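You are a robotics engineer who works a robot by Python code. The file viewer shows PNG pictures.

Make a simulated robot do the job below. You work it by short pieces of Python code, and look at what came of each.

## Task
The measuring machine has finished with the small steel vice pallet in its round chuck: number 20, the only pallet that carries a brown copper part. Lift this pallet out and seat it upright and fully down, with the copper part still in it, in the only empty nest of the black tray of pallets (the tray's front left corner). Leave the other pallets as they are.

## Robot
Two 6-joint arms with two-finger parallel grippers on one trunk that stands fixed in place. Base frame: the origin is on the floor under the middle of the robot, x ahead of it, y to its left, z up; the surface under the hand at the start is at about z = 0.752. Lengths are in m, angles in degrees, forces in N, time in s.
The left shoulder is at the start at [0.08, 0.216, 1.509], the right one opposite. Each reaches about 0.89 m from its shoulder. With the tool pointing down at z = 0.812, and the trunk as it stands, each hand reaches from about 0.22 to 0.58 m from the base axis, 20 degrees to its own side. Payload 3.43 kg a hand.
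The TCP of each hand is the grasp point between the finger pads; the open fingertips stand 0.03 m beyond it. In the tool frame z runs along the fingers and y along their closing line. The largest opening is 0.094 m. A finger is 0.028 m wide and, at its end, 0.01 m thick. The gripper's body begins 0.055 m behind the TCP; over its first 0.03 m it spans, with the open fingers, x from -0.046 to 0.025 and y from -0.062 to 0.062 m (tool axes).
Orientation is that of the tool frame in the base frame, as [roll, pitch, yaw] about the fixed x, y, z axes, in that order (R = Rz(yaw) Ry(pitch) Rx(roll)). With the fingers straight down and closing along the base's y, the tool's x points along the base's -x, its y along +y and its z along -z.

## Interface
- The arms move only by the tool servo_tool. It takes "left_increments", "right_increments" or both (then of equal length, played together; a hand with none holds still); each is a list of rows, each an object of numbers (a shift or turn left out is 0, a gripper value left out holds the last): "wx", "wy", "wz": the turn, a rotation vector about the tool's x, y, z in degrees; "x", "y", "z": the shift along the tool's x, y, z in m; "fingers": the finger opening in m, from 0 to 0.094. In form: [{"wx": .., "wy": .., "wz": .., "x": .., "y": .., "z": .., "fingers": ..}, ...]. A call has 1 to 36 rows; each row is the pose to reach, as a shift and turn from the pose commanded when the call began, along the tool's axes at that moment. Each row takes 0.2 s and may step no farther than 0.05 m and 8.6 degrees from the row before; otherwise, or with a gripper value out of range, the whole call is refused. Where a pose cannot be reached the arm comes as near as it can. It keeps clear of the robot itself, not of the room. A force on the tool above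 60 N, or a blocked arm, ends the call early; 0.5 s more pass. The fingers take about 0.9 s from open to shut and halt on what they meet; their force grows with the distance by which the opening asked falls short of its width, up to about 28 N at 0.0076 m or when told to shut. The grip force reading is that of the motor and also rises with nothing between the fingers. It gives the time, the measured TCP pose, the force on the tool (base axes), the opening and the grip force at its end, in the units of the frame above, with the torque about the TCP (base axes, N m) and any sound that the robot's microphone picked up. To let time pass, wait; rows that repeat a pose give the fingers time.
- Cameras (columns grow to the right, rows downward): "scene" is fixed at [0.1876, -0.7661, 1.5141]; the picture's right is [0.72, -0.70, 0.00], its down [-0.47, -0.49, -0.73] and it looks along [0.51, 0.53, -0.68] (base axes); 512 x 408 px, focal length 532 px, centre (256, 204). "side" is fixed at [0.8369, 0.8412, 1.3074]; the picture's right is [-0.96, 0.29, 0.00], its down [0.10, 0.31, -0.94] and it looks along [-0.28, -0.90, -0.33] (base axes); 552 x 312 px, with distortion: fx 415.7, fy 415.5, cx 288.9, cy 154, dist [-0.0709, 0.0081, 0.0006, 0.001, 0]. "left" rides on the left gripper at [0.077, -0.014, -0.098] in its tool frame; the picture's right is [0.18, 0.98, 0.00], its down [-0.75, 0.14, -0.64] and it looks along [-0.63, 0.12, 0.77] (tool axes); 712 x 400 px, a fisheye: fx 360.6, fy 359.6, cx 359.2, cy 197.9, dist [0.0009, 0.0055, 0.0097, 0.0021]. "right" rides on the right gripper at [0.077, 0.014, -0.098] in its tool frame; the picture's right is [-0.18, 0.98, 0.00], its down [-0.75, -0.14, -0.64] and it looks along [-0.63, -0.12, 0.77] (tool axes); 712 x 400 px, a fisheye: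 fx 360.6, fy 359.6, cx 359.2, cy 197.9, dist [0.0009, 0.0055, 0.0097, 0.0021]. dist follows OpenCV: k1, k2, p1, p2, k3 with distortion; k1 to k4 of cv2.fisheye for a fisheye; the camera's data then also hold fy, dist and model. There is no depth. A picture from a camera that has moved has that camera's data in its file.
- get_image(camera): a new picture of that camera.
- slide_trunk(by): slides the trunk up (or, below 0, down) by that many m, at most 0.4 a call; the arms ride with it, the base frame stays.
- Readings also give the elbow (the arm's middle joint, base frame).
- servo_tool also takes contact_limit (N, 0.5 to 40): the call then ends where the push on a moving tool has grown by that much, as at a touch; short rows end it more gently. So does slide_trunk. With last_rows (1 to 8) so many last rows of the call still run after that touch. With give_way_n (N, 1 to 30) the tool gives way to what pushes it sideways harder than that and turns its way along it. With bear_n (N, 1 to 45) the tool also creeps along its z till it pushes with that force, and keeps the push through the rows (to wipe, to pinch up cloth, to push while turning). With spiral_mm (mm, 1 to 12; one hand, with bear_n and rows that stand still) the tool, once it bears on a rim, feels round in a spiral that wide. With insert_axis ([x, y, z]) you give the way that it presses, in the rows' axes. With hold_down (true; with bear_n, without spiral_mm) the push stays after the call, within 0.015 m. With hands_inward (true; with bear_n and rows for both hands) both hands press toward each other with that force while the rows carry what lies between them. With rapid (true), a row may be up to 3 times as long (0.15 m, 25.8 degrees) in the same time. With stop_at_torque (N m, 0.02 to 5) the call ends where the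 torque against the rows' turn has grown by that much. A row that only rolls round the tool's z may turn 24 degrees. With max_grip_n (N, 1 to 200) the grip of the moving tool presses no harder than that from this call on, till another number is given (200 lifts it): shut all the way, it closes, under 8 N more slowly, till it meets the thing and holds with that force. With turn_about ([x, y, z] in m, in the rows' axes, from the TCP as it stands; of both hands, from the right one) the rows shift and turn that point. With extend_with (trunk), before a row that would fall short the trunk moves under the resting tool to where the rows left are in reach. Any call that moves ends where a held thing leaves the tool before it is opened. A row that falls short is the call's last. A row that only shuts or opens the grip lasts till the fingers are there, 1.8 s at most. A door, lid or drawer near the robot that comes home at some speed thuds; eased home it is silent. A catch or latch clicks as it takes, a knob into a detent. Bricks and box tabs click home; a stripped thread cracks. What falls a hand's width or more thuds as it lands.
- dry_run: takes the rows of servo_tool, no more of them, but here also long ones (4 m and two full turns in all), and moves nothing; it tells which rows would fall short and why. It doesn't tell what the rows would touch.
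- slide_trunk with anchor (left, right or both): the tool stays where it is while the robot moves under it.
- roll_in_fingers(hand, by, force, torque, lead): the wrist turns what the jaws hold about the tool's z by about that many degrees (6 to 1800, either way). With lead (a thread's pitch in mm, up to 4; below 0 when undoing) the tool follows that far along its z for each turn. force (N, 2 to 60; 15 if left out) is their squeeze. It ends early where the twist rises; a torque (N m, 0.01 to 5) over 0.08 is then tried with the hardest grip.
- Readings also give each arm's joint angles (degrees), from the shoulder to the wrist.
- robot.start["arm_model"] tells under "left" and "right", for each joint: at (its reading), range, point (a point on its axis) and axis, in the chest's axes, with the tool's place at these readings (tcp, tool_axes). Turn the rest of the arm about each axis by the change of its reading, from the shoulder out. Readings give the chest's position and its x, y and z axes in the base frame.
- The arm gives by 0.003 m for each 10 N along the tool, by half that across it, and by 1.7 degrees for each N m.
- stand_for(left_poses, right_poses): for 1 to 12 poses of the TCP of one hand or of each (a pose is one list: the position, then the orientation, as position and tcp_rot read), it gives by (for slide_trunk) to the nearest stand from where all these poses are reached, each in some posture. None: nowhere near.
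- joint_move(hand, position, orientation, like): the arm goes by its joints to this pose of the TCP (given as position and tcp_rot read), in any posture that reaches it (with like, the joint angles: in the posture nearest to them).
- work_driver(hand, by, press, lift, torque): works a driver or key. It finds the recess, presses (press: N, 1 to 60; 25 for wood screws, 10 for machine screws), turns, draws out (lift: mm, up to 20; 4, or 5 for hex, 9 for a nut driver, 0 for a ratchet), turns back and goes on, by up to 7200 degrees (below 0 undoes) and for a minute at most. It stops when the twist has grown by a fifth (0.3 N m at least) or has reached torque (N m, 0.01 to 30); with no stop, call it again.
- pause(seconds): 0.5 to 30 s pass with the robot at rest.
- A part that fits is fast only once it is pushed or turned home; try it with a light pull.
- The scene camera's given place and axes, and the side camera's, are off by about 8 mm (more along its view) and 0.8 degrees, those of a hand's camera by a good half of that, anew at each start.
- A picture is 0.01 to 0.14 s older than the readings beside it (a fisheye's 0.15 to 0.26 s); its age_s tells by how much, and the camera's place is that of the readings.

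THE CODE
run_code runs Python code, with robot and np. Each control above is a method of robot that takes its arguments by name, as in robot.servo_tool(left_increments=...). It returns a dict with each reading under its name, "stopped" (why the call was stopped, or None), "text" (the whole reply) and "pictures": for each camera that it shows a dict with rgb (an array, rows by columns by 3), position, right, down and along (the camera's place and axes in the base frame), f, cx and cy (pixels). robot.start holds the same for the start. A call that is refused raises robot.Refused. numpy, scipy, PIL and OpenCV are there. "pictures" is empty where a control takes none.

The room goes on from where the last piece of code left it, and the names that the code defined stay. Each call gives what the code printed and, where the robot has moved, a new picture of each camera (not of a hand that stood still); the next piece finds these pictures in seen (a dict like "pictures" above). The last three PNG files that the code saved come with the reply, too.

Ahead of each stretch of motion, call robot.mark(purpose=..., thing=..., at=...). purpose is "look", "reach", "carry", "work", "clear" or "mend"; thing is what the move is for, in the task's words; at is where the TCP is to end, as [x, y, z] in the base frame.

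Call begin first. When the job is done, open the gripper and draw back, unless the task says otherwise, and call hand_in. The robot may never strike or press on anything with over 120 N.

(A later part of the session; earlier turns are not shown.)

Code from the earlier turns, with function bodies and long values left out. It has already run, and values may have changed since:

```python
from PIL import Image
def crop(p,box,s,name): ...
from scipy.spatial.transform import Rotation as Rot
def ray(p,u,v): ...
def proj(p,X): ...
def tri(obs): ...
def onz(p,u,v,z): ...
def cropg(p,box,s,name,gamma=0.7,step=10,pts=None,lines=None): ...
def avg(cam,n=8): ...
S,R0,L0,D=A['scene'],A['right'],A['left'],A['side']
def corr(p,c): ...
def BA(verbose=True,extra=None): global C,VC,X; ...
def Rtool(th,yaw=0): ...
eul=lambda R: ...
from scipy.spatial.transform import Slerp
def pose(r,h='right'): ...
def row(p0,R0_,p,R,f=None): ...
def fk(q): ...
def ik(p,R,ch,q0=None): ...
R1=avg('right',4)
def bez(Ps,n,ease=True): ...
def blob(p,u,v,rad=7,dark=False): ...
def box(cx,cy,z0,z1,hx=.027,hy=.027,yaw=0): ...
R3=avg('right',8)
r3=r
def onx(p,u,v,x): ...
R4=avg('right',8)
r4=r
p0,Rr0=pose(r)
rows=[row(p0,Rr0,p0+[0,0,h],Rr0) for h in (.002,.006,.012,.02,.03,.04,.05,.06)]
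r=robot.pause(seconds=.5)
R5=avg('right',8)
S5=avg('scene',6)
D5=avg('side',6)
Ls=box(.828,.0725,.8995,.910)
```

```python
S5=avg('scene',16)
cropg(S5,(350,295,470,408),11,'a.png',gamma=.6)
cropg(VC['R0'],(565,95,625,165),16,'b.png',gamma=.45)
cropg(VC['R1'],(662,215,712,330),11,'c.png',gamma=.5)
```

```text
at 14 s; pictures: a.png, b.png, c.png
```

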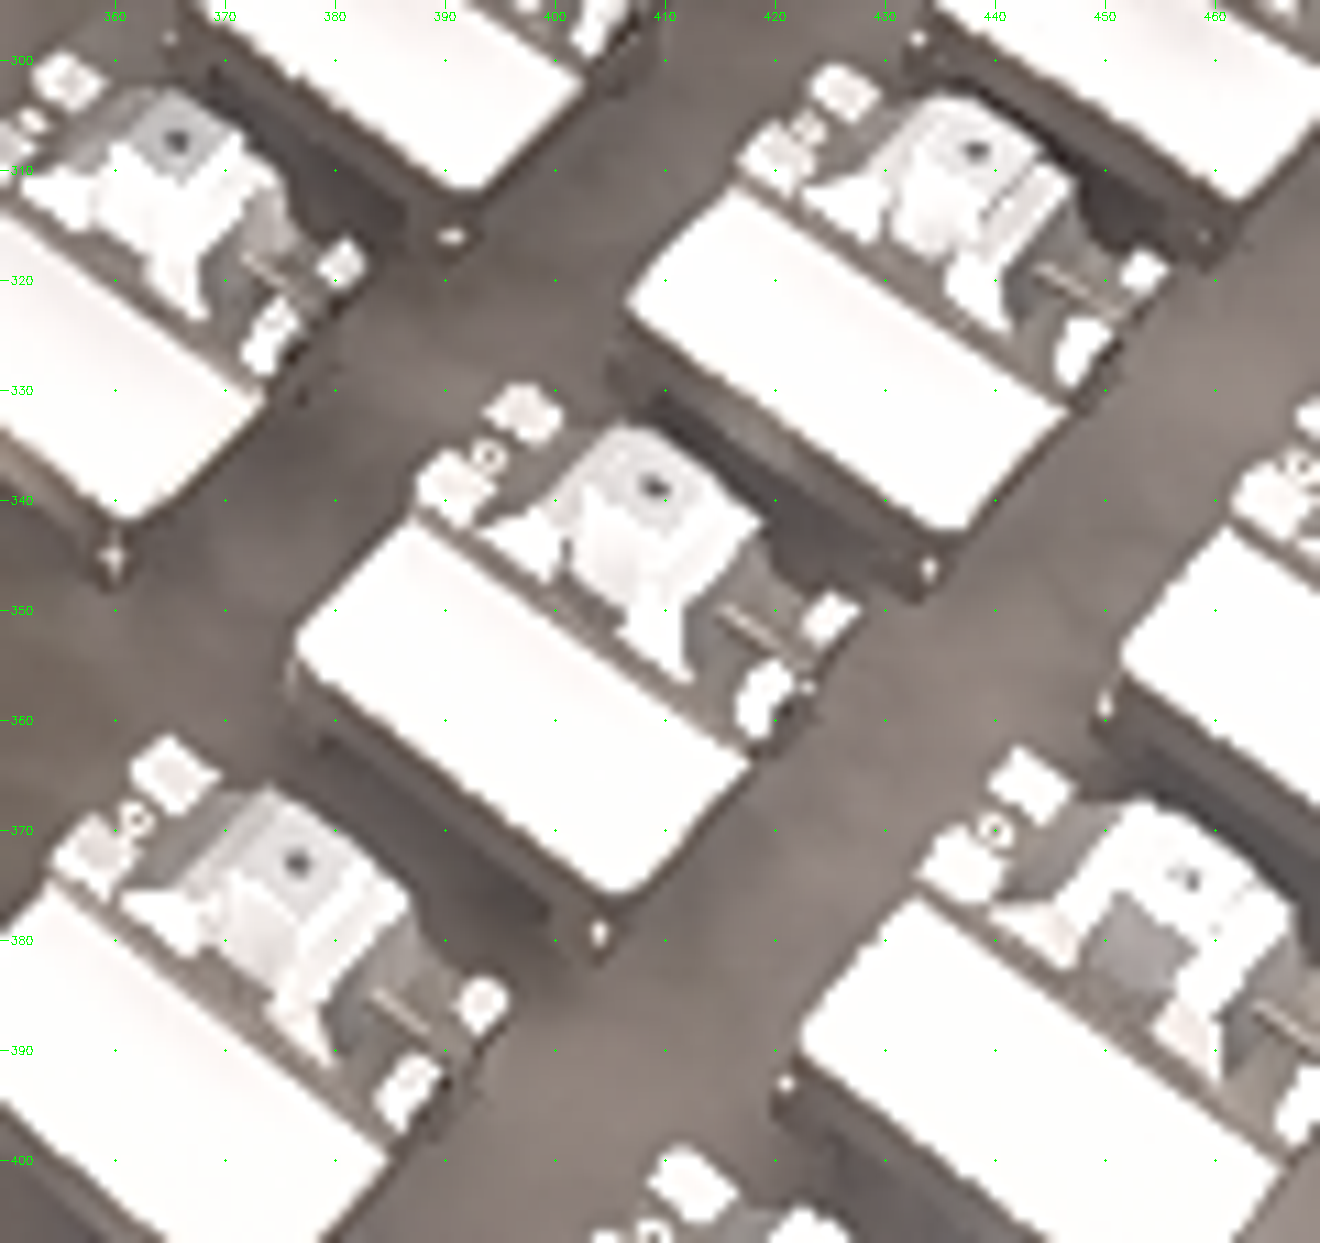

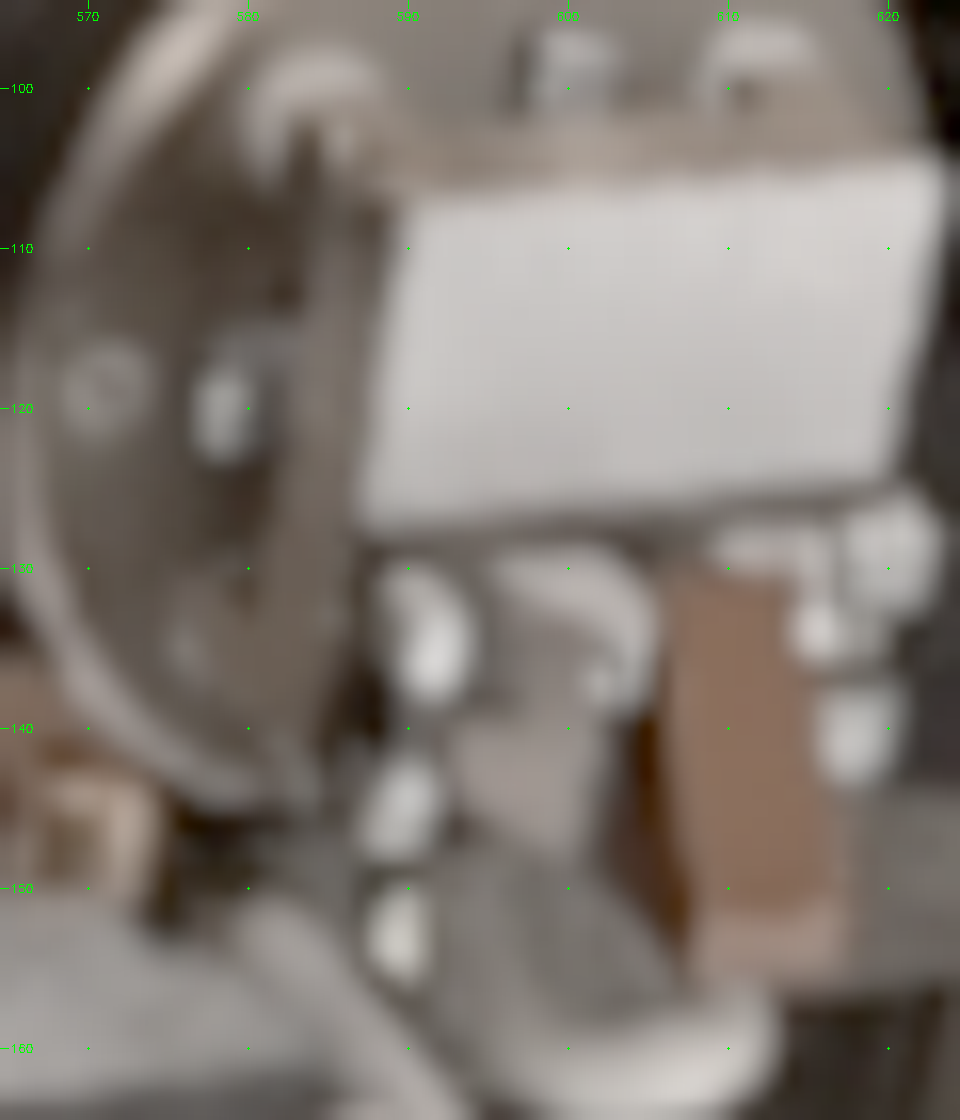

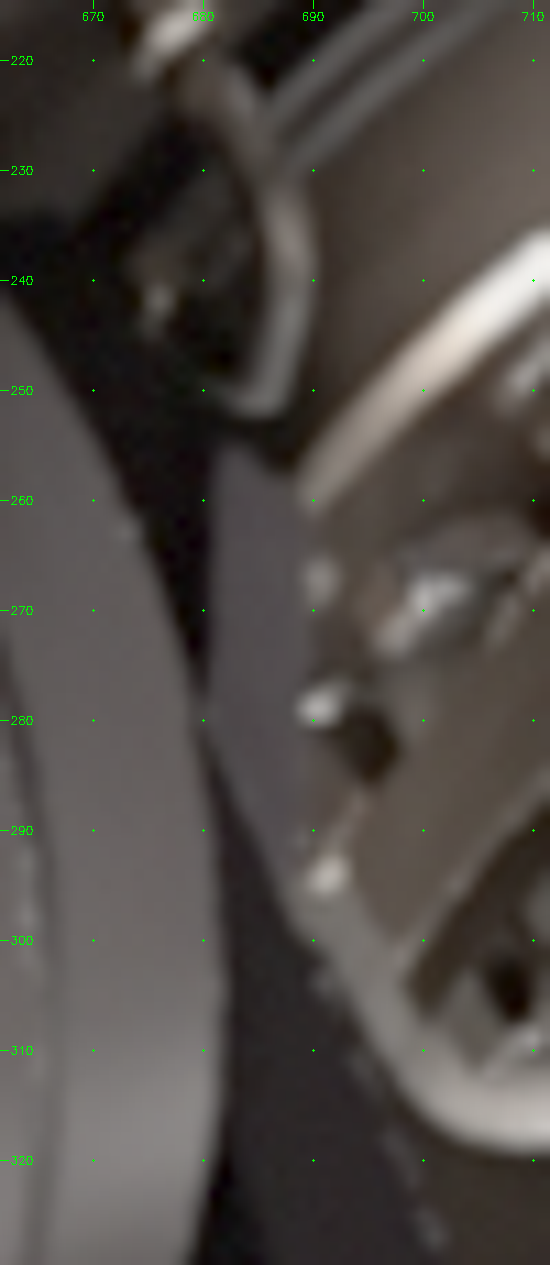

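```python
R5c=corr(R5,C['right'])
print('right brace foot',tri([(VC['R2'],265,65),(VC['R3'],193,131),(R5c,199,39)]))
print('left brace foot',tri([(VC['R2'],460,52),(VC['R3'],507,115),(R5c,487,12)]))
TH=68; RG=Rtool(TH)
p0,Rr0=pose(r)
G=np.array([.8215,.0730,.9185])
sl=Slerp([0,1],Rot.from_matrix([Rr0,RG]))
ua=[.1,.28,.5,.72,.9,1,1,1,1,1,1]
ub=[0,0,0,.02,.08,.22,.44,.66,.84,.95,1]
rows=[row(p0,Rr0,p0+(G-p0)*b,sl(a).as_matrix(),.070) for a,b in zip(ua,ub)]
d=robot.dry_run(right_increments=rows); print(d['text'])
d2=robot.dry_run(right_increments=[row(p0,Rr0,t,RG) for t in ([.8215,.073,.99],[.70,.05,1.0],[.6,-.3,.95],[.57,-.528,.88],[.57,-.528,.812])]); print(d2['text'])
ch=np.array(r['chest position']); print(ik(G,RG,ch,r['right_joint angles']),ik(np.array([.57,-.528,.815]),RG,ch))
```

```text
right brace foot (array([0.8055, 0.0167, 0.894 ]), [array([0.7, 0.3]), array([ 1.1, -0.9]), array([-2.1,  0.5])])
left brace foot (array([0.8042, 0.13  , 0.9076]), [array([ 0. , -0.4]), array([0.2, 0.3]), array([-0.3,  0.4])])
every row is in reach
every row is in reach
(array([-27.5,  53.3,   0. ,  29.4, -58.1, -30.3,  65.2]), 0.0, array([[ 0.356, -0.07 ,  1.072],
       [ 0.631,  0.073,  0.995]])) (array([ 46.1,  12.6,   0. ,  80.1,  58.8, -51.4, -67.1]), 0.0, array([[ 0.159, -0.298,  0.914],
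       [ 0.38 , -0.528,  0.892]]))
at 14 s; pictures: scene, side
```

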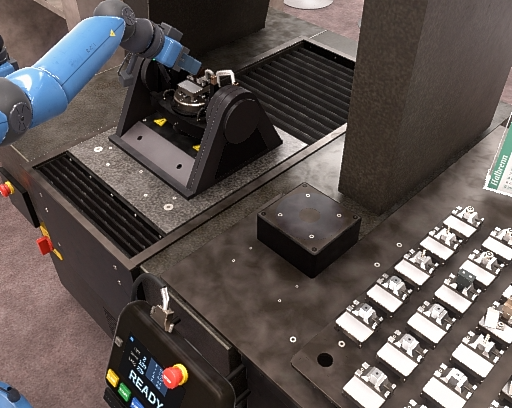

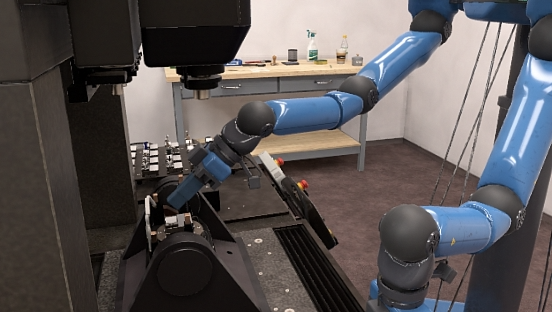

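```python
for q in rows: q['fingers']=.068
robot.mark(purpose='mend',thing='vice pallet number 20',at=G.tolist())
r=robot.servo_tool(right_increments=rows); print(r['text'])
R6=avg('right',8); r6=r
cropg(corr(R6,C['right']),(200,80,520,330),4,'a.png',step=20,lines=Ls,pts=[X['cs'],X['csR'],X['csL']])
cropg(avg('side',5),(135,170,245,260),11,'c.png')
```

```text
time: 16.2
left_position: [0.5464, 0.4352, 0.8265]
left_tcp_rot: [-180.0, 0.0, 180.0]
left_wrist_force: [0.2, 0.6, -0.1]
left_torque: [0.03, -0.01, 0.0]
left_opening: 0.0938
left_grip_force: 0.1
left_joint angles: [25.2, 28.1, 0.0, 82.3, 0.0, -110.4, -25.2]
left_elbow: [0.265, 0.3035, 0.9552]
right_position: [0.822, 0.0726, 0.9187]
right_tcp_rot: [-179.3, 67.9, -179.7]
right_wrist_force: [0.2, 0.6, 1.2]
right_torque: [-0.03, -0.05, 0.03]
right_opening: 0.0676
right_grip_force: 0.1
right_joint angles: [-27.7, 52.8, 0.0, 30.6, -57.5, -31.1, 64.4]
right_elbow: [0.3535, -0.0734, 1.0688]
right joints allow a turn about the tool's z of: [110.0, -230.0]
trunk travel left (down, up): [-0.59, 0.25]
chest position: [-0.0005, 0.0008, 1.259]
chest axes: [[1.0, 0.0, -0.0003], [0.0, 1.0, -0.0001], [0.0003, 0.0001, 1.0]]
at 16 s; pictures: scene, right, side, a.png, c.png
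```

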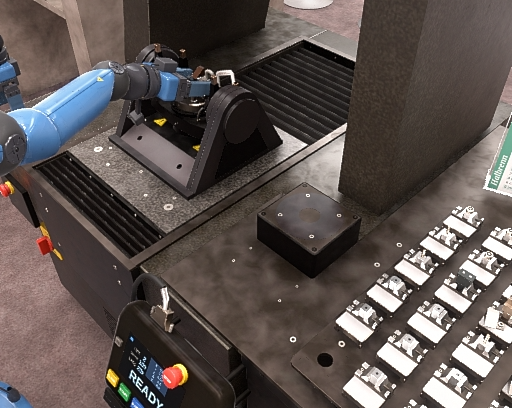

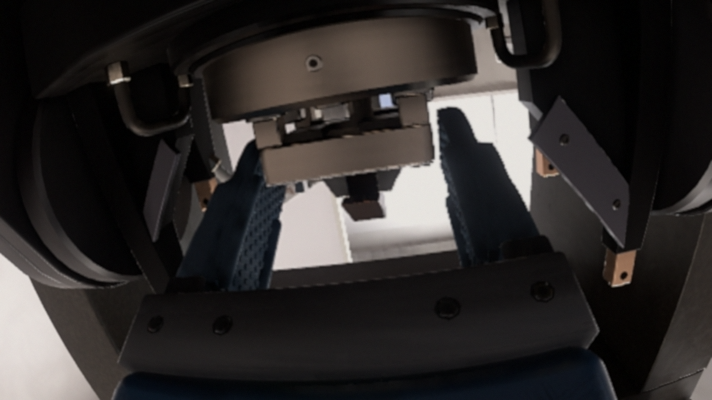

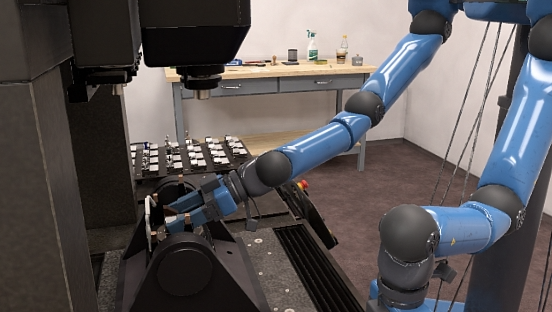

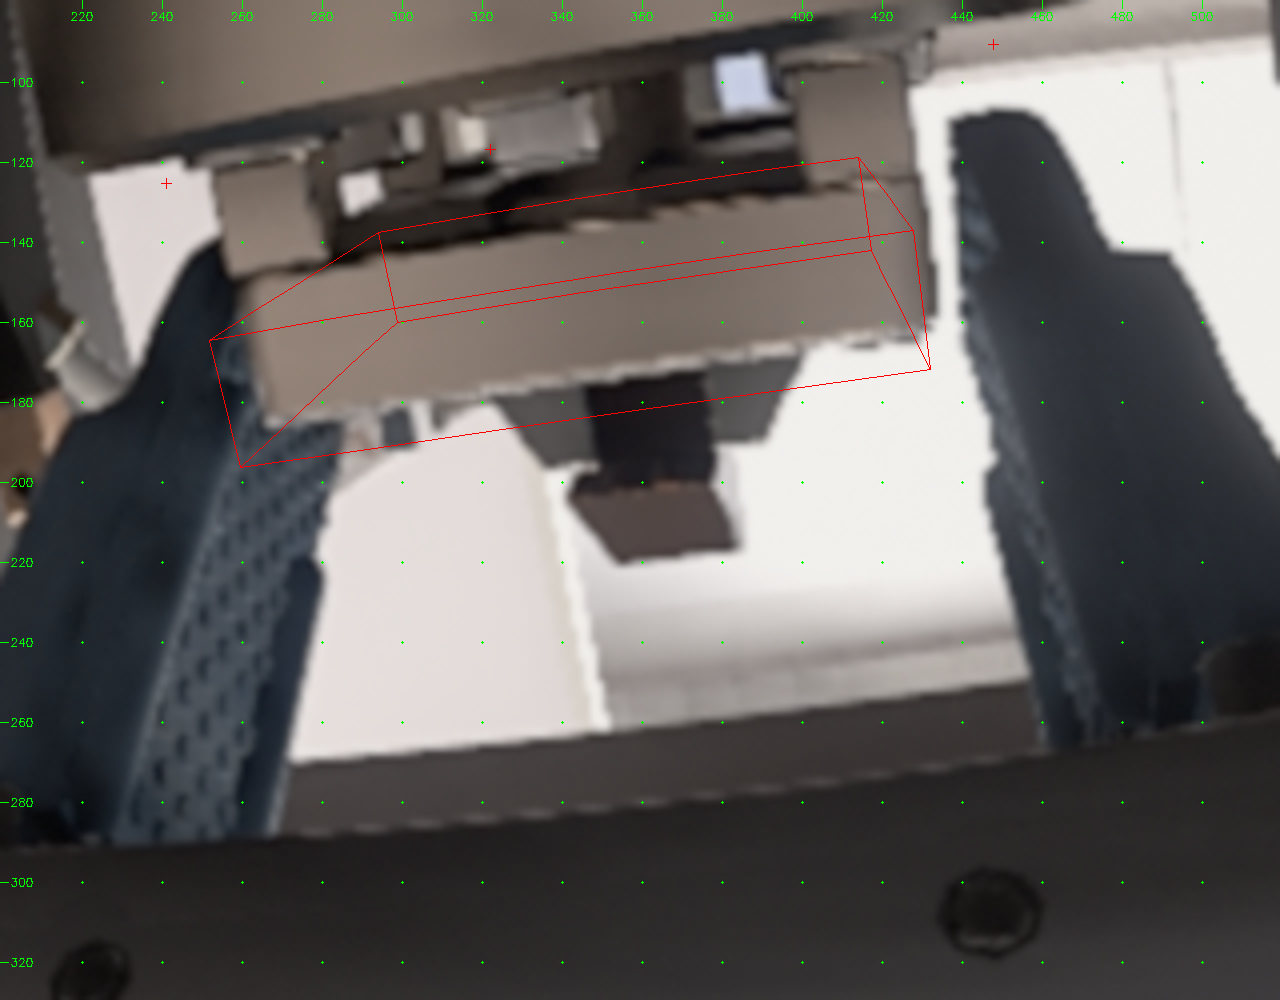

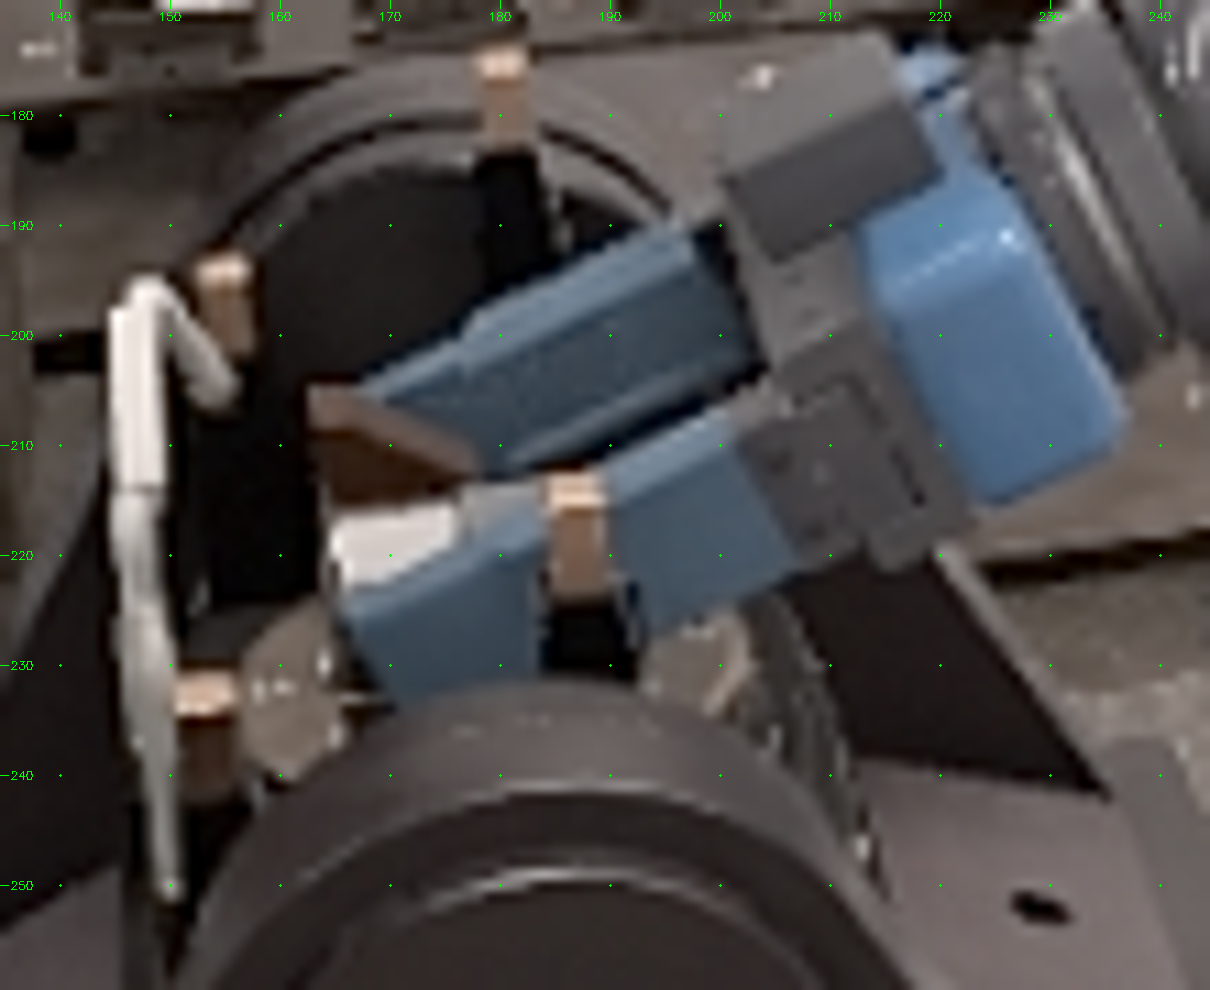

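```python
robot.mark(purpose='mend',thing='vice pallet number 20',at=G.tolist())
r=robot.servo_tool(right_increments=[dict(fingers=0.0)])
def show(r):
    print('\n'.join(l for l in r['text'].split('\n') if not l.startswith(('left_','chest','trunk'))))
show(r)
R7=avg('right',8); r7=r
cropg(corr(R7,C['right']),(200,80,520,330),4,'a.png',step=20,lines=Ls,pts=[X['cs'],X['csR'],X['csL']])
```

```text
time: 17.8
right_position: [0.821, 0.0741, 0.9185]
right_tcp_rot: [-179.4, 68.0, -179.6]
right_wrist_force: [-0.8, 0.4, 2.2]
right_mean force: [0.37, 0.53, 0.46]
right_torque: [-0.05, 0.01, -0.02]
right_opening: 0.0579
right_grip_force: 27.6
right_joint angles: [-27.8, 52.9, 0.0, 30.4, -57.6, -31.1, 64.5]
right_elbow: [0.3541, -0.0709, 1.068]
right joints allow a turn about the tool's z of: [110.0, -230.0]
at 18 s; pictures: scene, right, side, a.png
```

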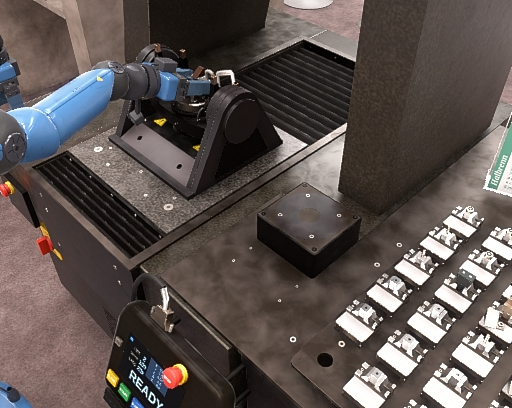

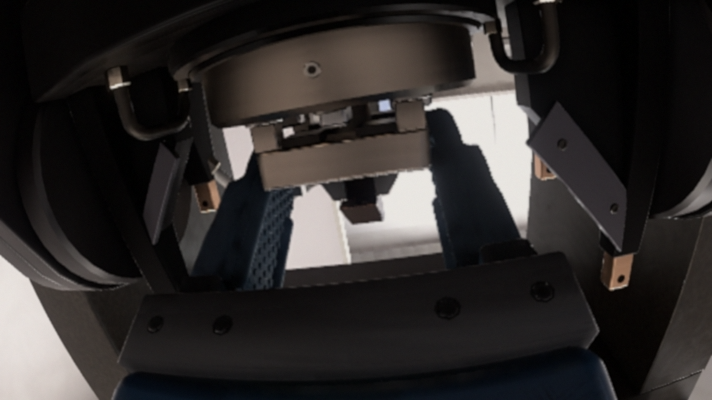

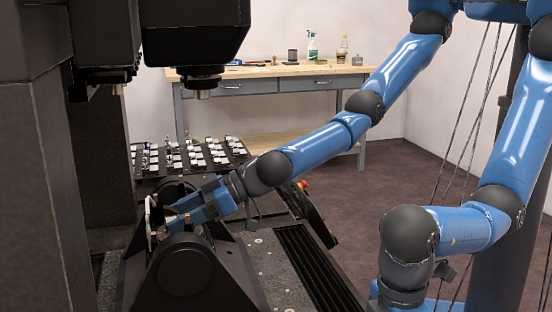

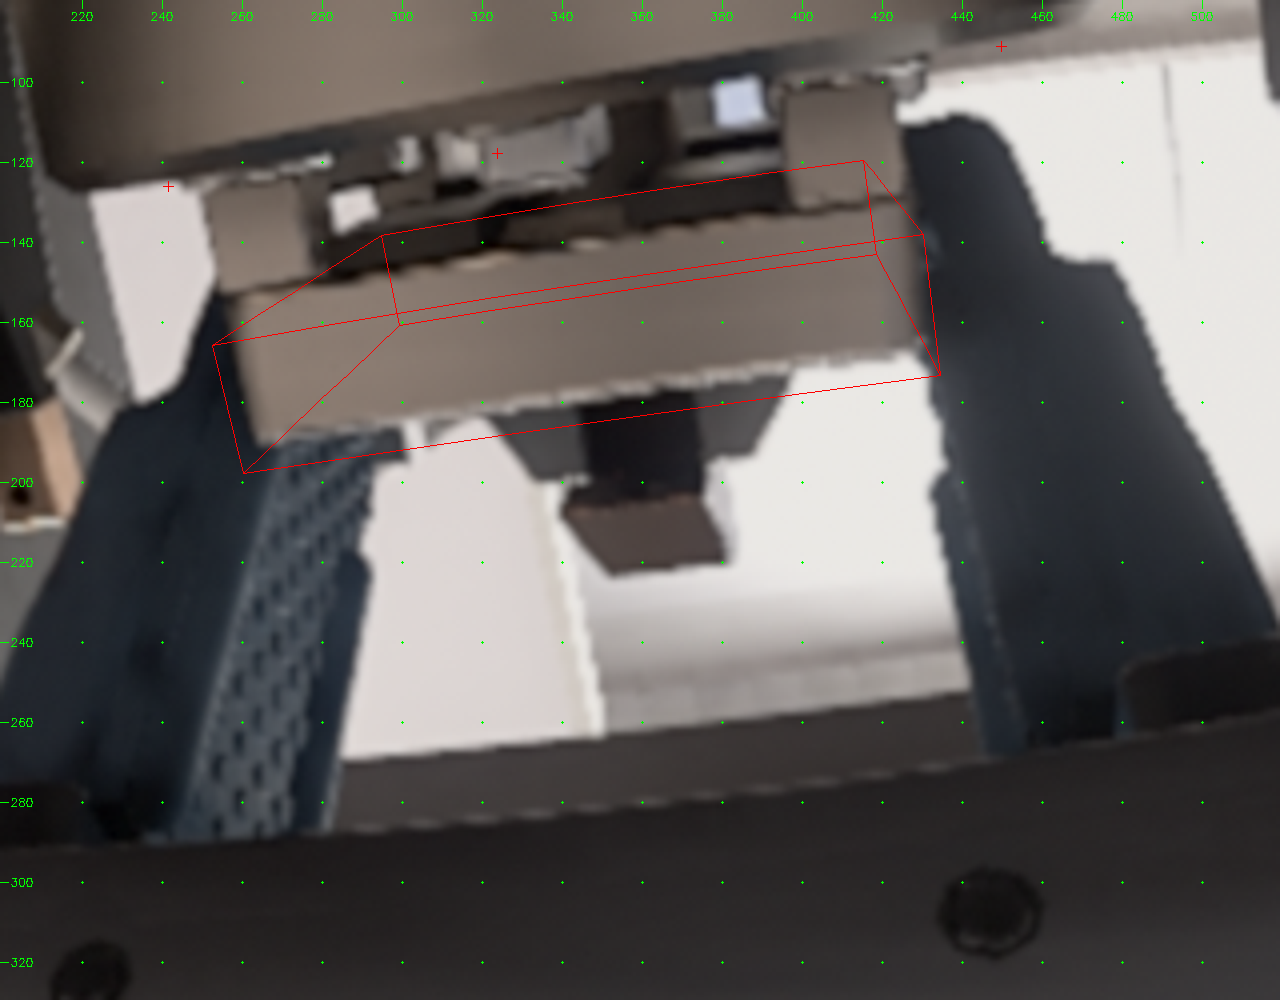

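```python
def tile(items,name,s,gamma=.55):
    ims=[]
    for p,b in items:
        cropg(p,b,s,'/tmp/t.png',gamma=gamma); ims.append(np.array(Image.open('/tmp/t.png')))
    H=max(i.shape[0] for i in ims)
    Image.fromarray(np.hstack([np.pad(i,((0,H-i.shape[0]),(0,6),(0,0))) for i in ims])).save(name)
tile([(R3,(395,85,455,205)),(R6,(400,85,460,205)),(R7,(400,85,460,205))],'a.png',9)
tile([(R4,(245,110,325,230)),(R6,(240,110,320,230)),(R7,(240,110,320,230))],'b.png',7)
def toolcam(p,rr):
    q=corr(p,C['right']); p0,R_=pose(rr); q=dict(q)
    q['position']=R_.T@(q['position']-p0)
    for k in('right','down','along'): q[k]=R_.T@q[k]
    return q
for nm,p,rr in (('R3',R3,r3),('R4',R4,r4),('R7',R7,r7)):
    q=toolcam(p,rr); print(nm,q['position'],q['along'],q['right'])
R4c=corr(R4,C['right']); R7c=corr(R7,C['right'])
print(onx(R4c,269.5,140,.802),onx(R4c,424,115,.803),r4['right_position'])
print(onx(R7c,258,170,.803),onx(R7c,430.5,150,.804),r7['right_position'])
```

```text
R3 [ 0.079   0.0137 -0.1005] [-0.6303 -0.1155  0.7677] [-0.1794  0.9838  0.0008]
R4 [ 0.0793  0.0154 -0.1002] [-0.6298 -0.1167  0.7679] [-0.1819  0.9833  0.0003]
R7 [ 0.0794  0.0149 -0.1   ] [-0.6298 -0.1178  0.7678] [-0.1817  0.9834  0.0019]
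[0.802  0.0468 0.904 ] [0.803  0.0992 0.9038] [0.8154, 0.0727, 0.925]
[0.803  0.0461 0.9015] [0.804  0.0994 0.9035] [0.821, 0.0741, 0.9185]
at 18 s; pictures: a.png, t.png, b.png
```

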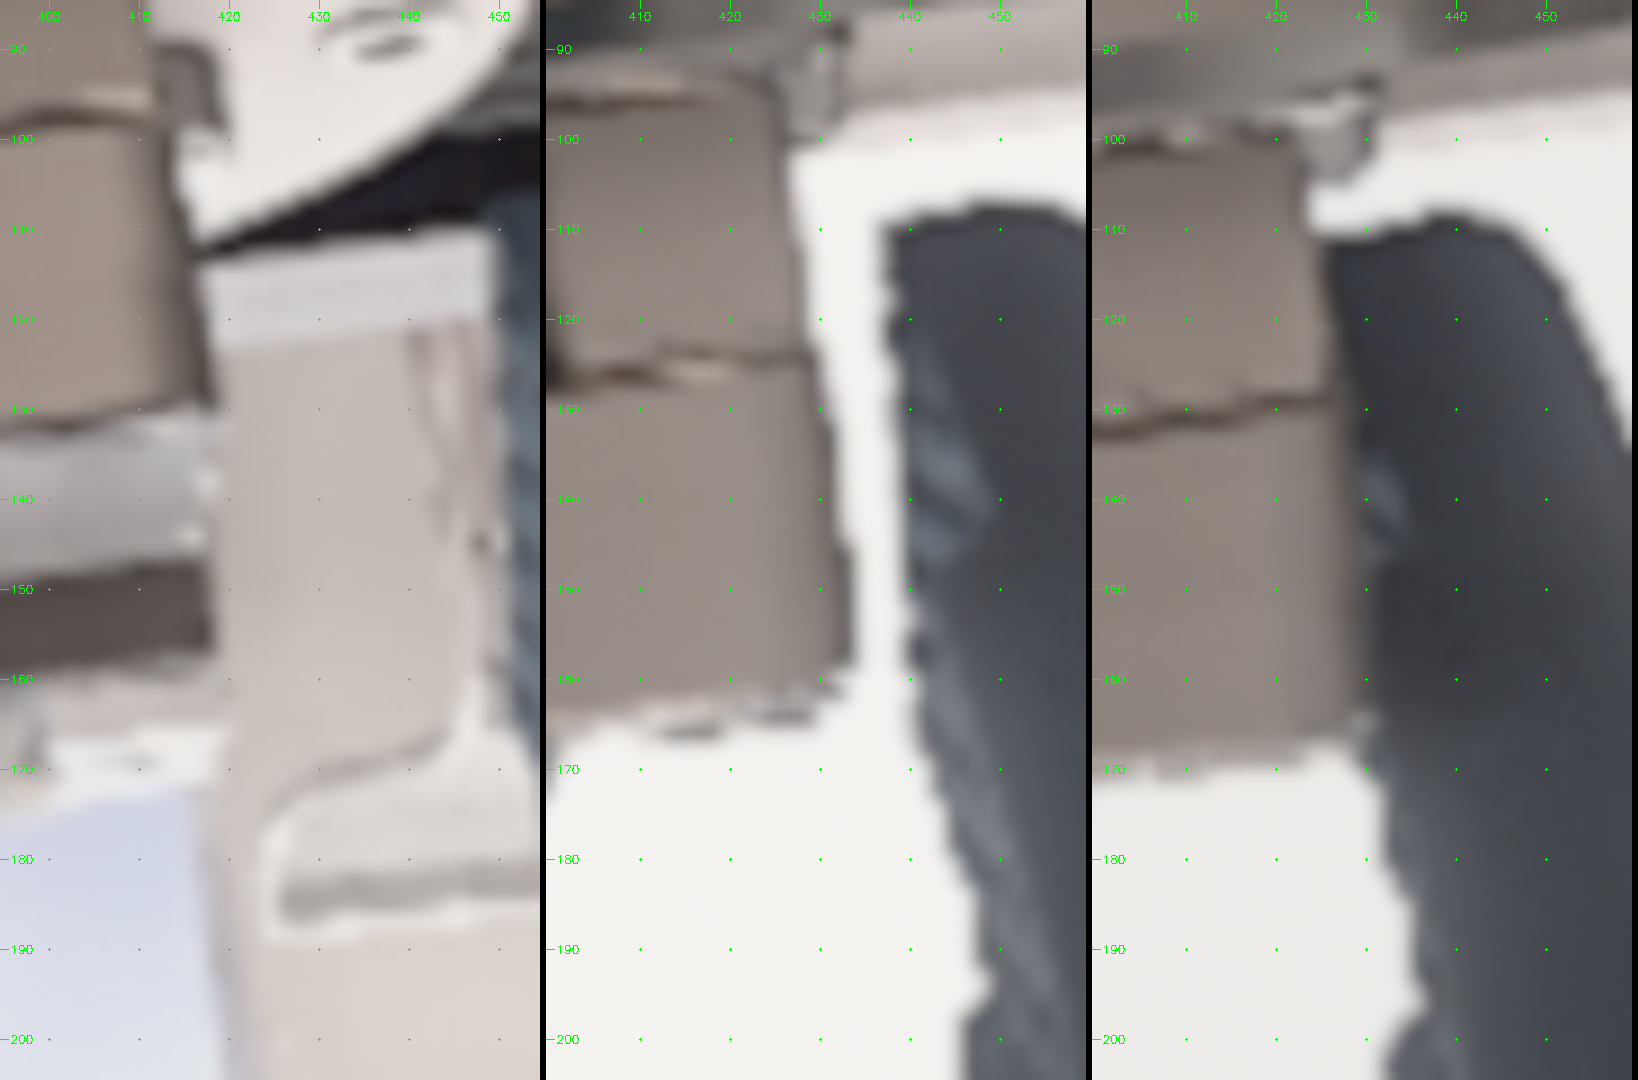

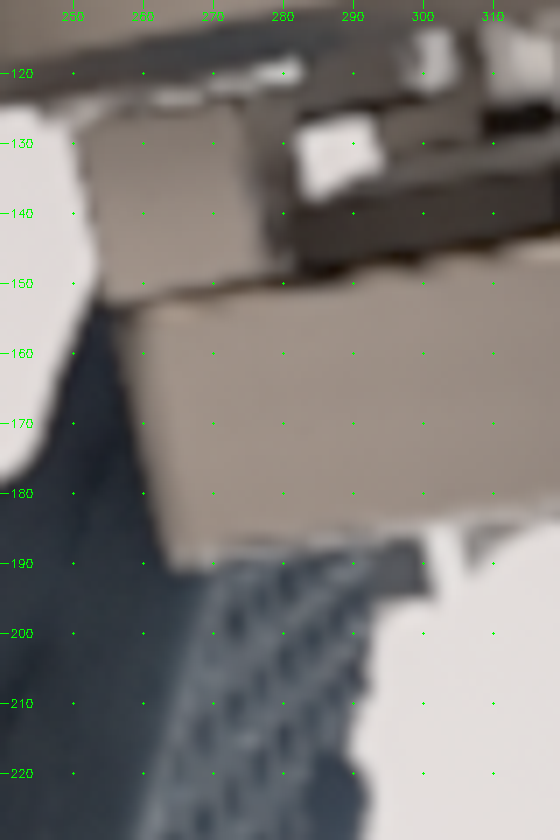

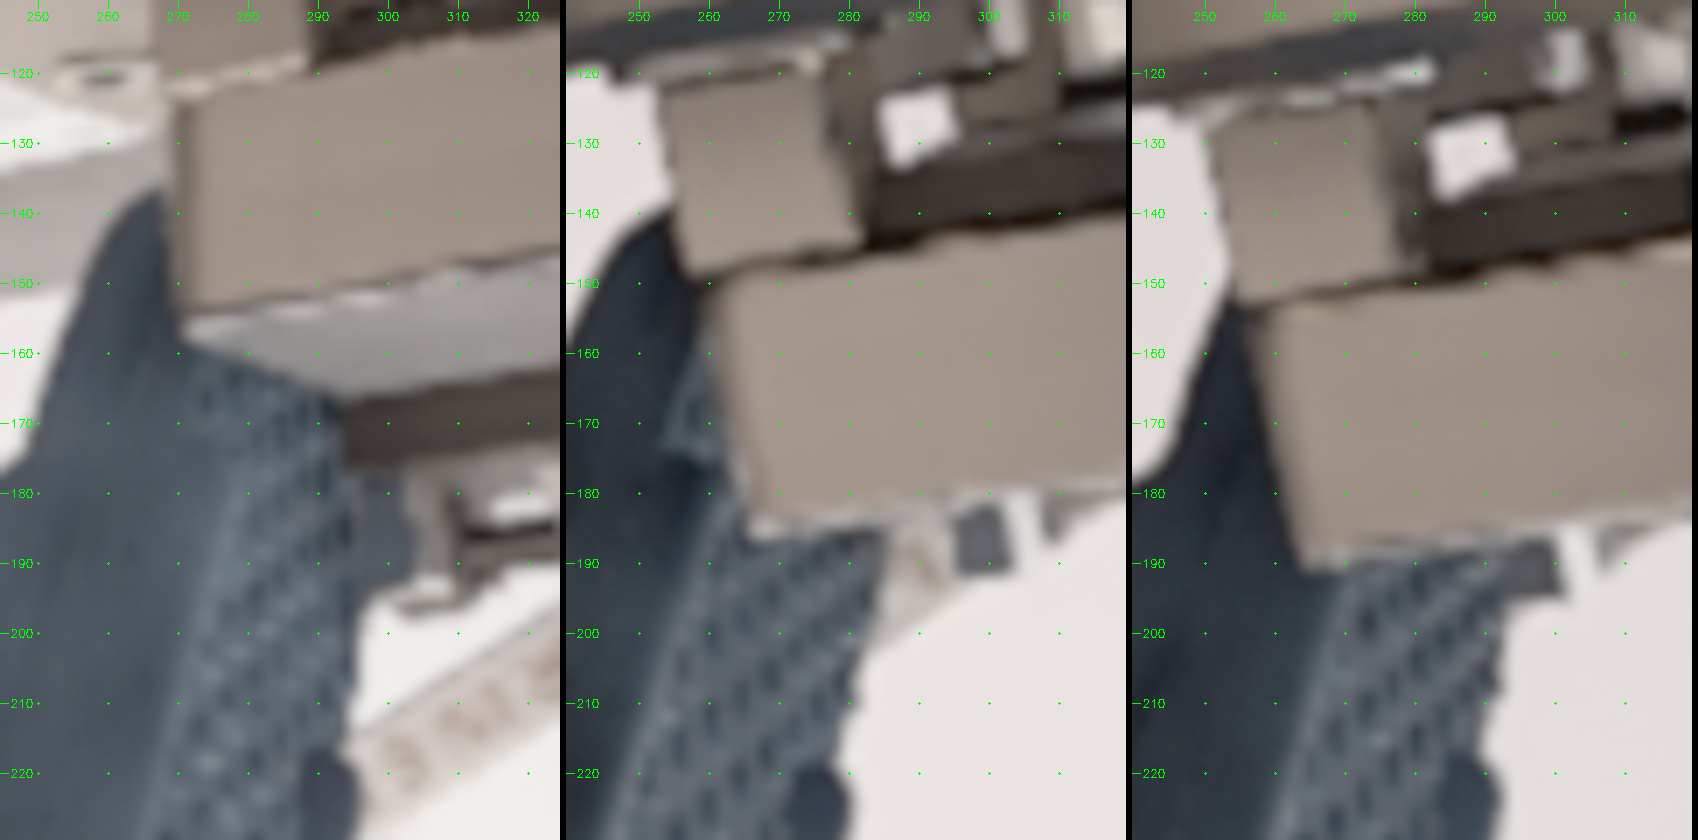

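```python
tile([(R1,(190,130,280,300)),(R3,(205,130,295,300)),(R6,(215,130,305,300))],'a.png',6,gamma=.45)
tile([(R1,(455,95,555,270)),(R3,(435,95,535,270)),(R6,(425,95,525,270))],'b.png',6,gamma=.45)
cropg(D,(370,150,480,255),11,'c.png')
```

```text
at 18 s; pictures: t.png, b.png, c.png
```

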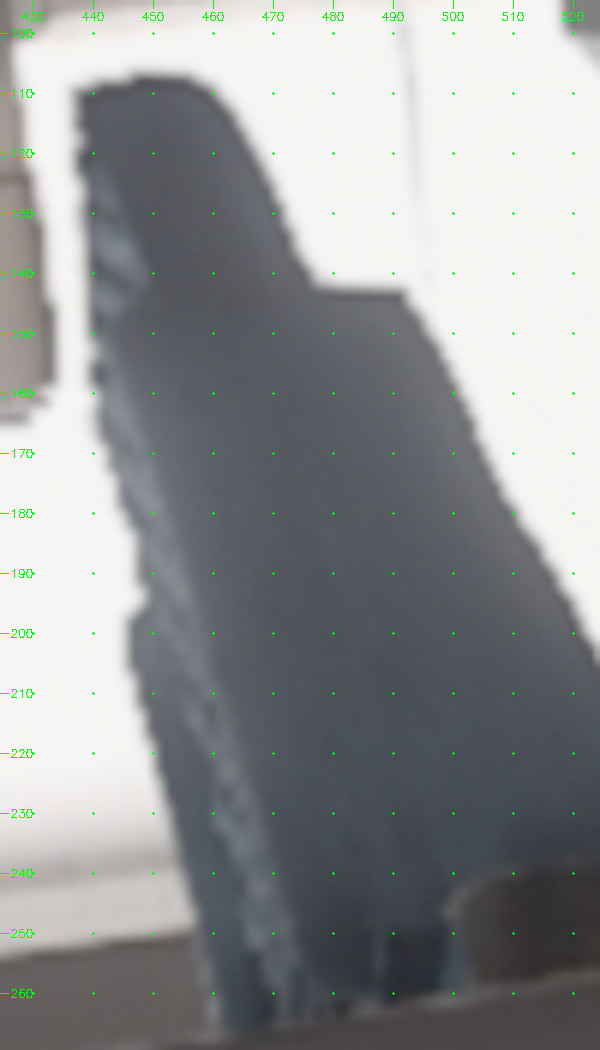

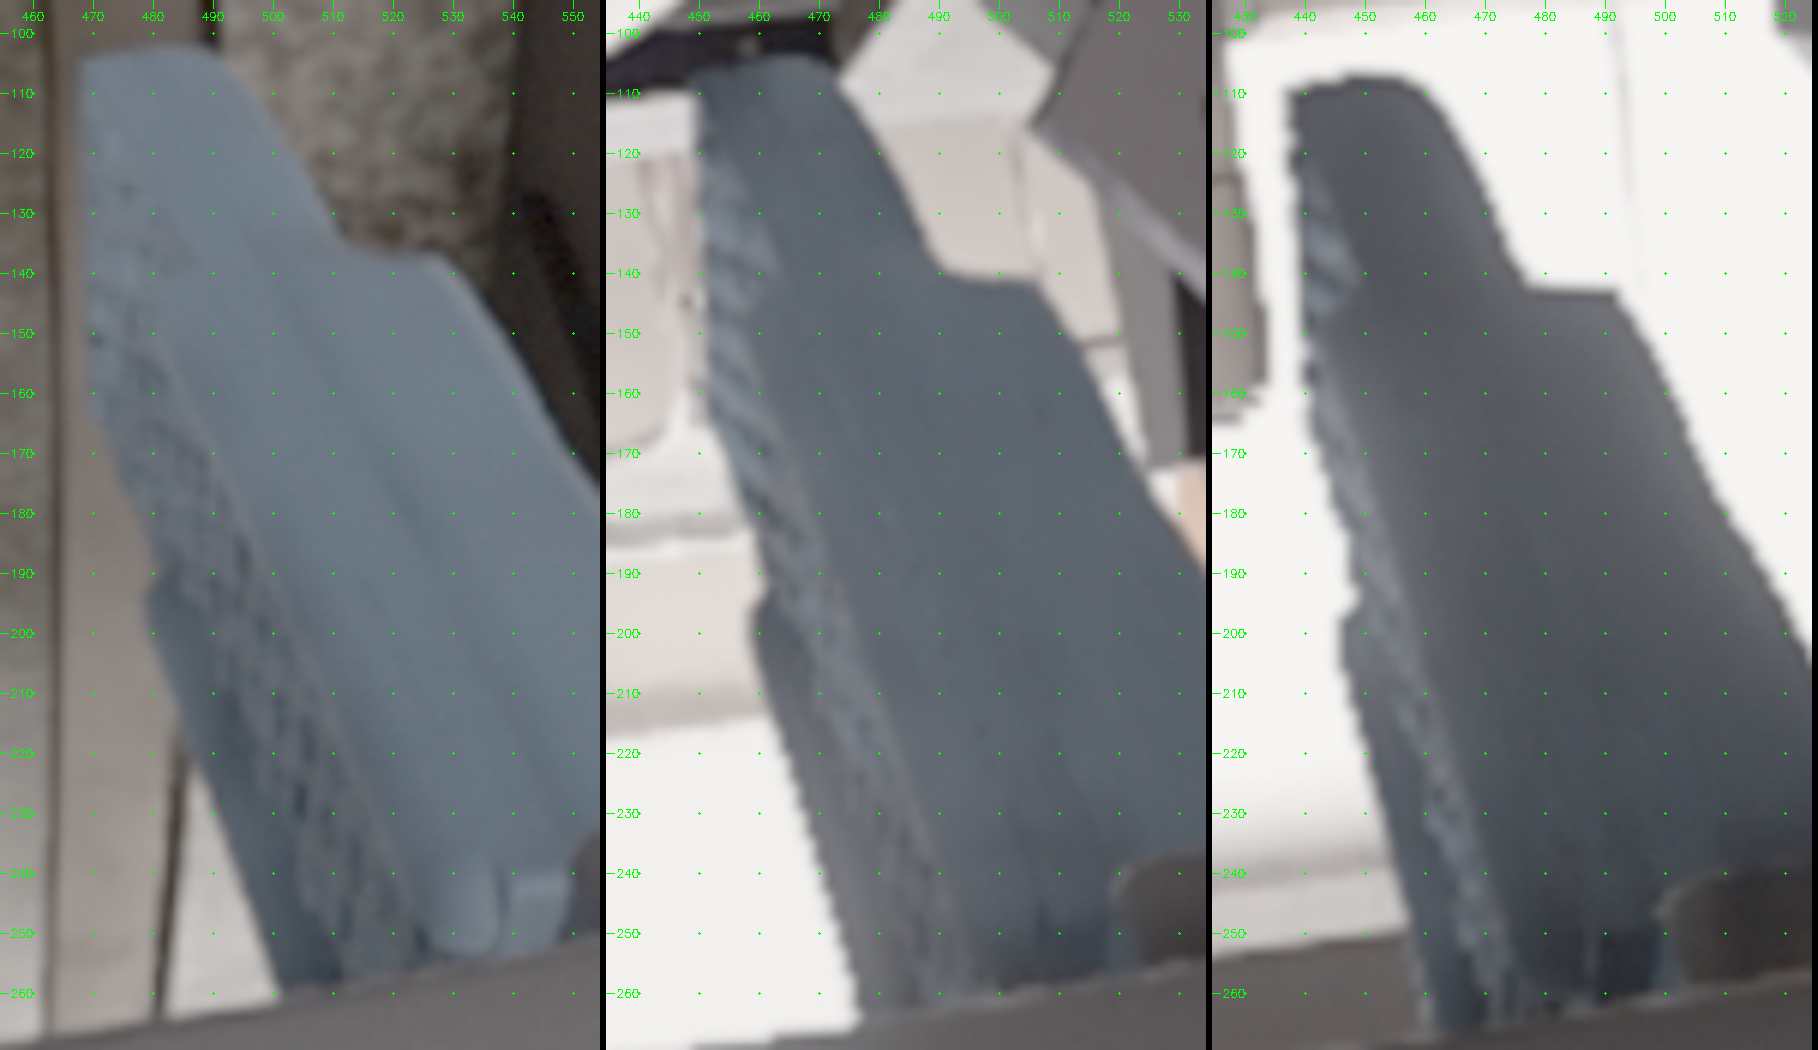

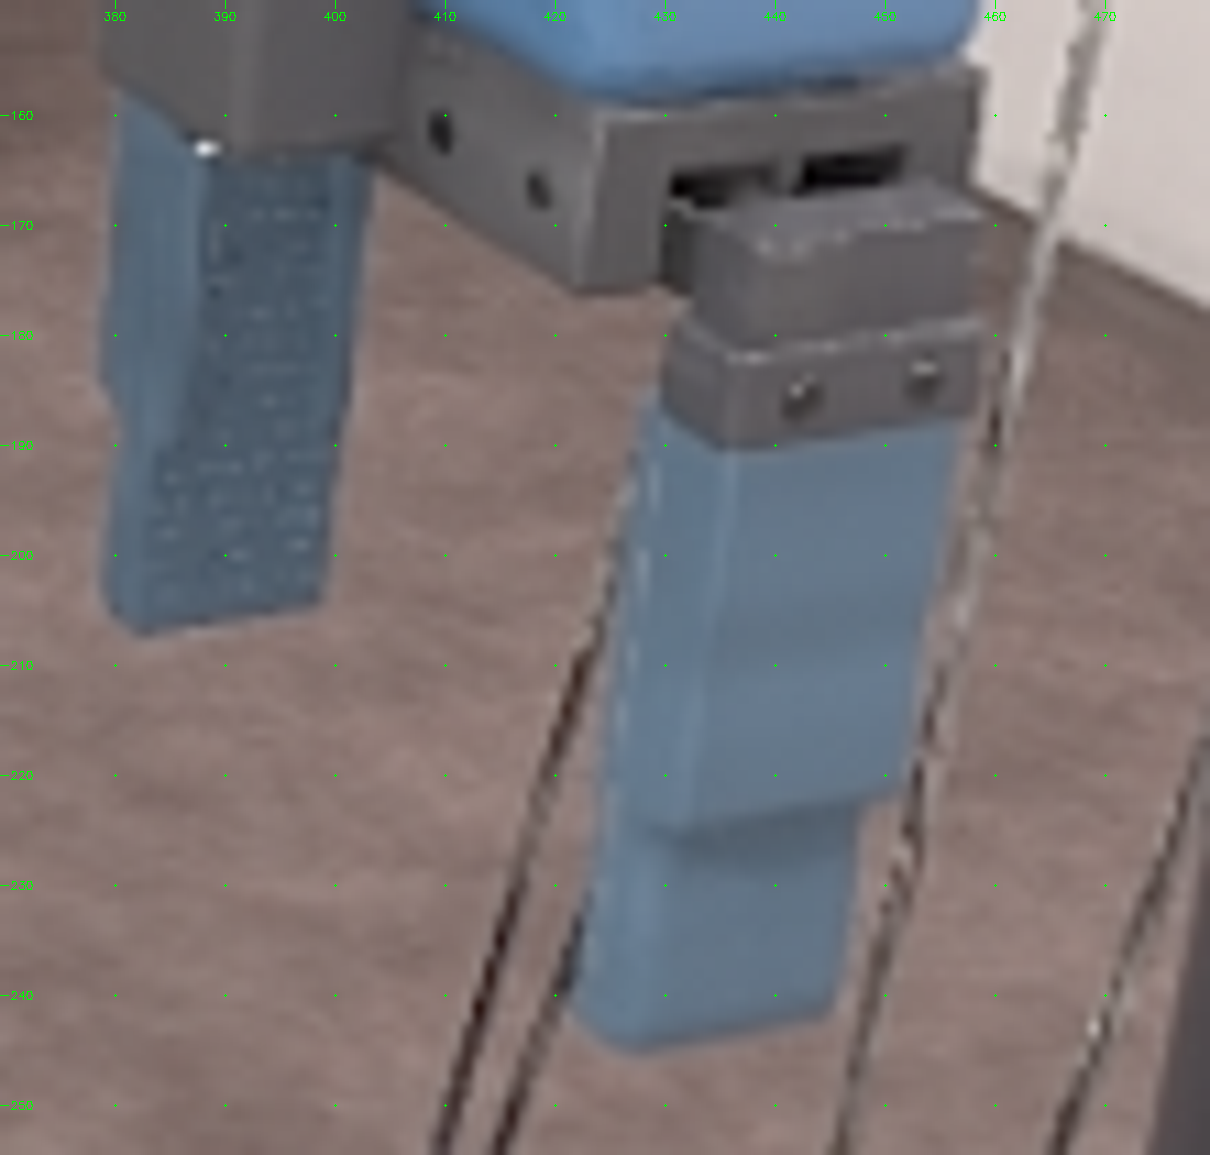

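```python
TC=toolcam(R7,r7)
def ftri(side,obs):
    o=[]
    for op,u,v in obs:
        q=dict(TC); q['position']=TC['position']-[0,side*op/2,0]; o.append((q,u,v))
    return tri(o)
print('L far rim',ftri(1,[(.0939,478.5,193),(.078,458.5,196.5),(.0676,446,198),(.0579,432.5,201)]))
print('L tip near',ftri(1,[(.0939,467.5,105),(.078,449,107.5),(.0676,436.7,109.5)]))
print('L tip far',ftri(1,[(.0939,469,161),(.078,450.8,163),(.0676,440.3,165)]))
print('L outer step',ftri(1,[(.0939,528,137.5),(.078,506.5,141),(.0676,492,143),(.0579,478,145)]))
print('L pad step',ftri(1,[(.078,463,139),(.0676,449,141),(.0579,435,143)]))
def onzt(u,v,z): return onz(TC,u,v,z)
print(onzt(446,198,.007),onzt(449,141,.007),onzt(442,149,.005),onzt(436.7,109.5,.029))
print(onzt(280,221,.007),onzt(253,173,.007),onzt(263,178,.005))
tile([(R1,(190,130,280,300)),(R3,(205,130,295,300)),(R6,(215,130,305,300))],'a.png',6,gamma=.45)
```

```text
L far rim (array([-0.011 , -0.0027,  0.0027]), [array([0.2, 0.6]), array([ 0.2, -0. ]), array([-0.7,  0.3]), array([ 0.3, -0.9])])
L tip near (array([0.0115, 0.0005, 0.0326]), [array([0.1, 0.3]), array([-0. ,  0.1]), array([-0. , -0.4])])
L tip far (array([-0.0139, -0.0003,  0.0286]), [array([-0.2, -0.1]), array([0.6, 0.3]), array([-0.4, -0.2])])
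L outer step (array([ 0.0145,  0.0133, -0.0021]), [array([0.1, 0.8]), array([-0. , -0.1]), array([-0.1, -0.3]), array([-0. , -0.5])])
L pad step (array([0.0121, 0.0001, 0.006 ]), [array([0.2, 0.1]), array([-0.3,  0. ]), array([ 0.1, -0.2])])
[-0.0146  0.0321  0.007 ] [0.0115 0.0341 0.007 ] [0.0099 0.0311 0.005 ] [0.0132 0.0338 0.029 ]
[-0.0148 -0.0362  0.007 ] [ 0.0108 -0.0386  0.007 ] [ 0.0092 -0.0346  0.005 ]
at 18 s; pictures: t.png, a.png
```

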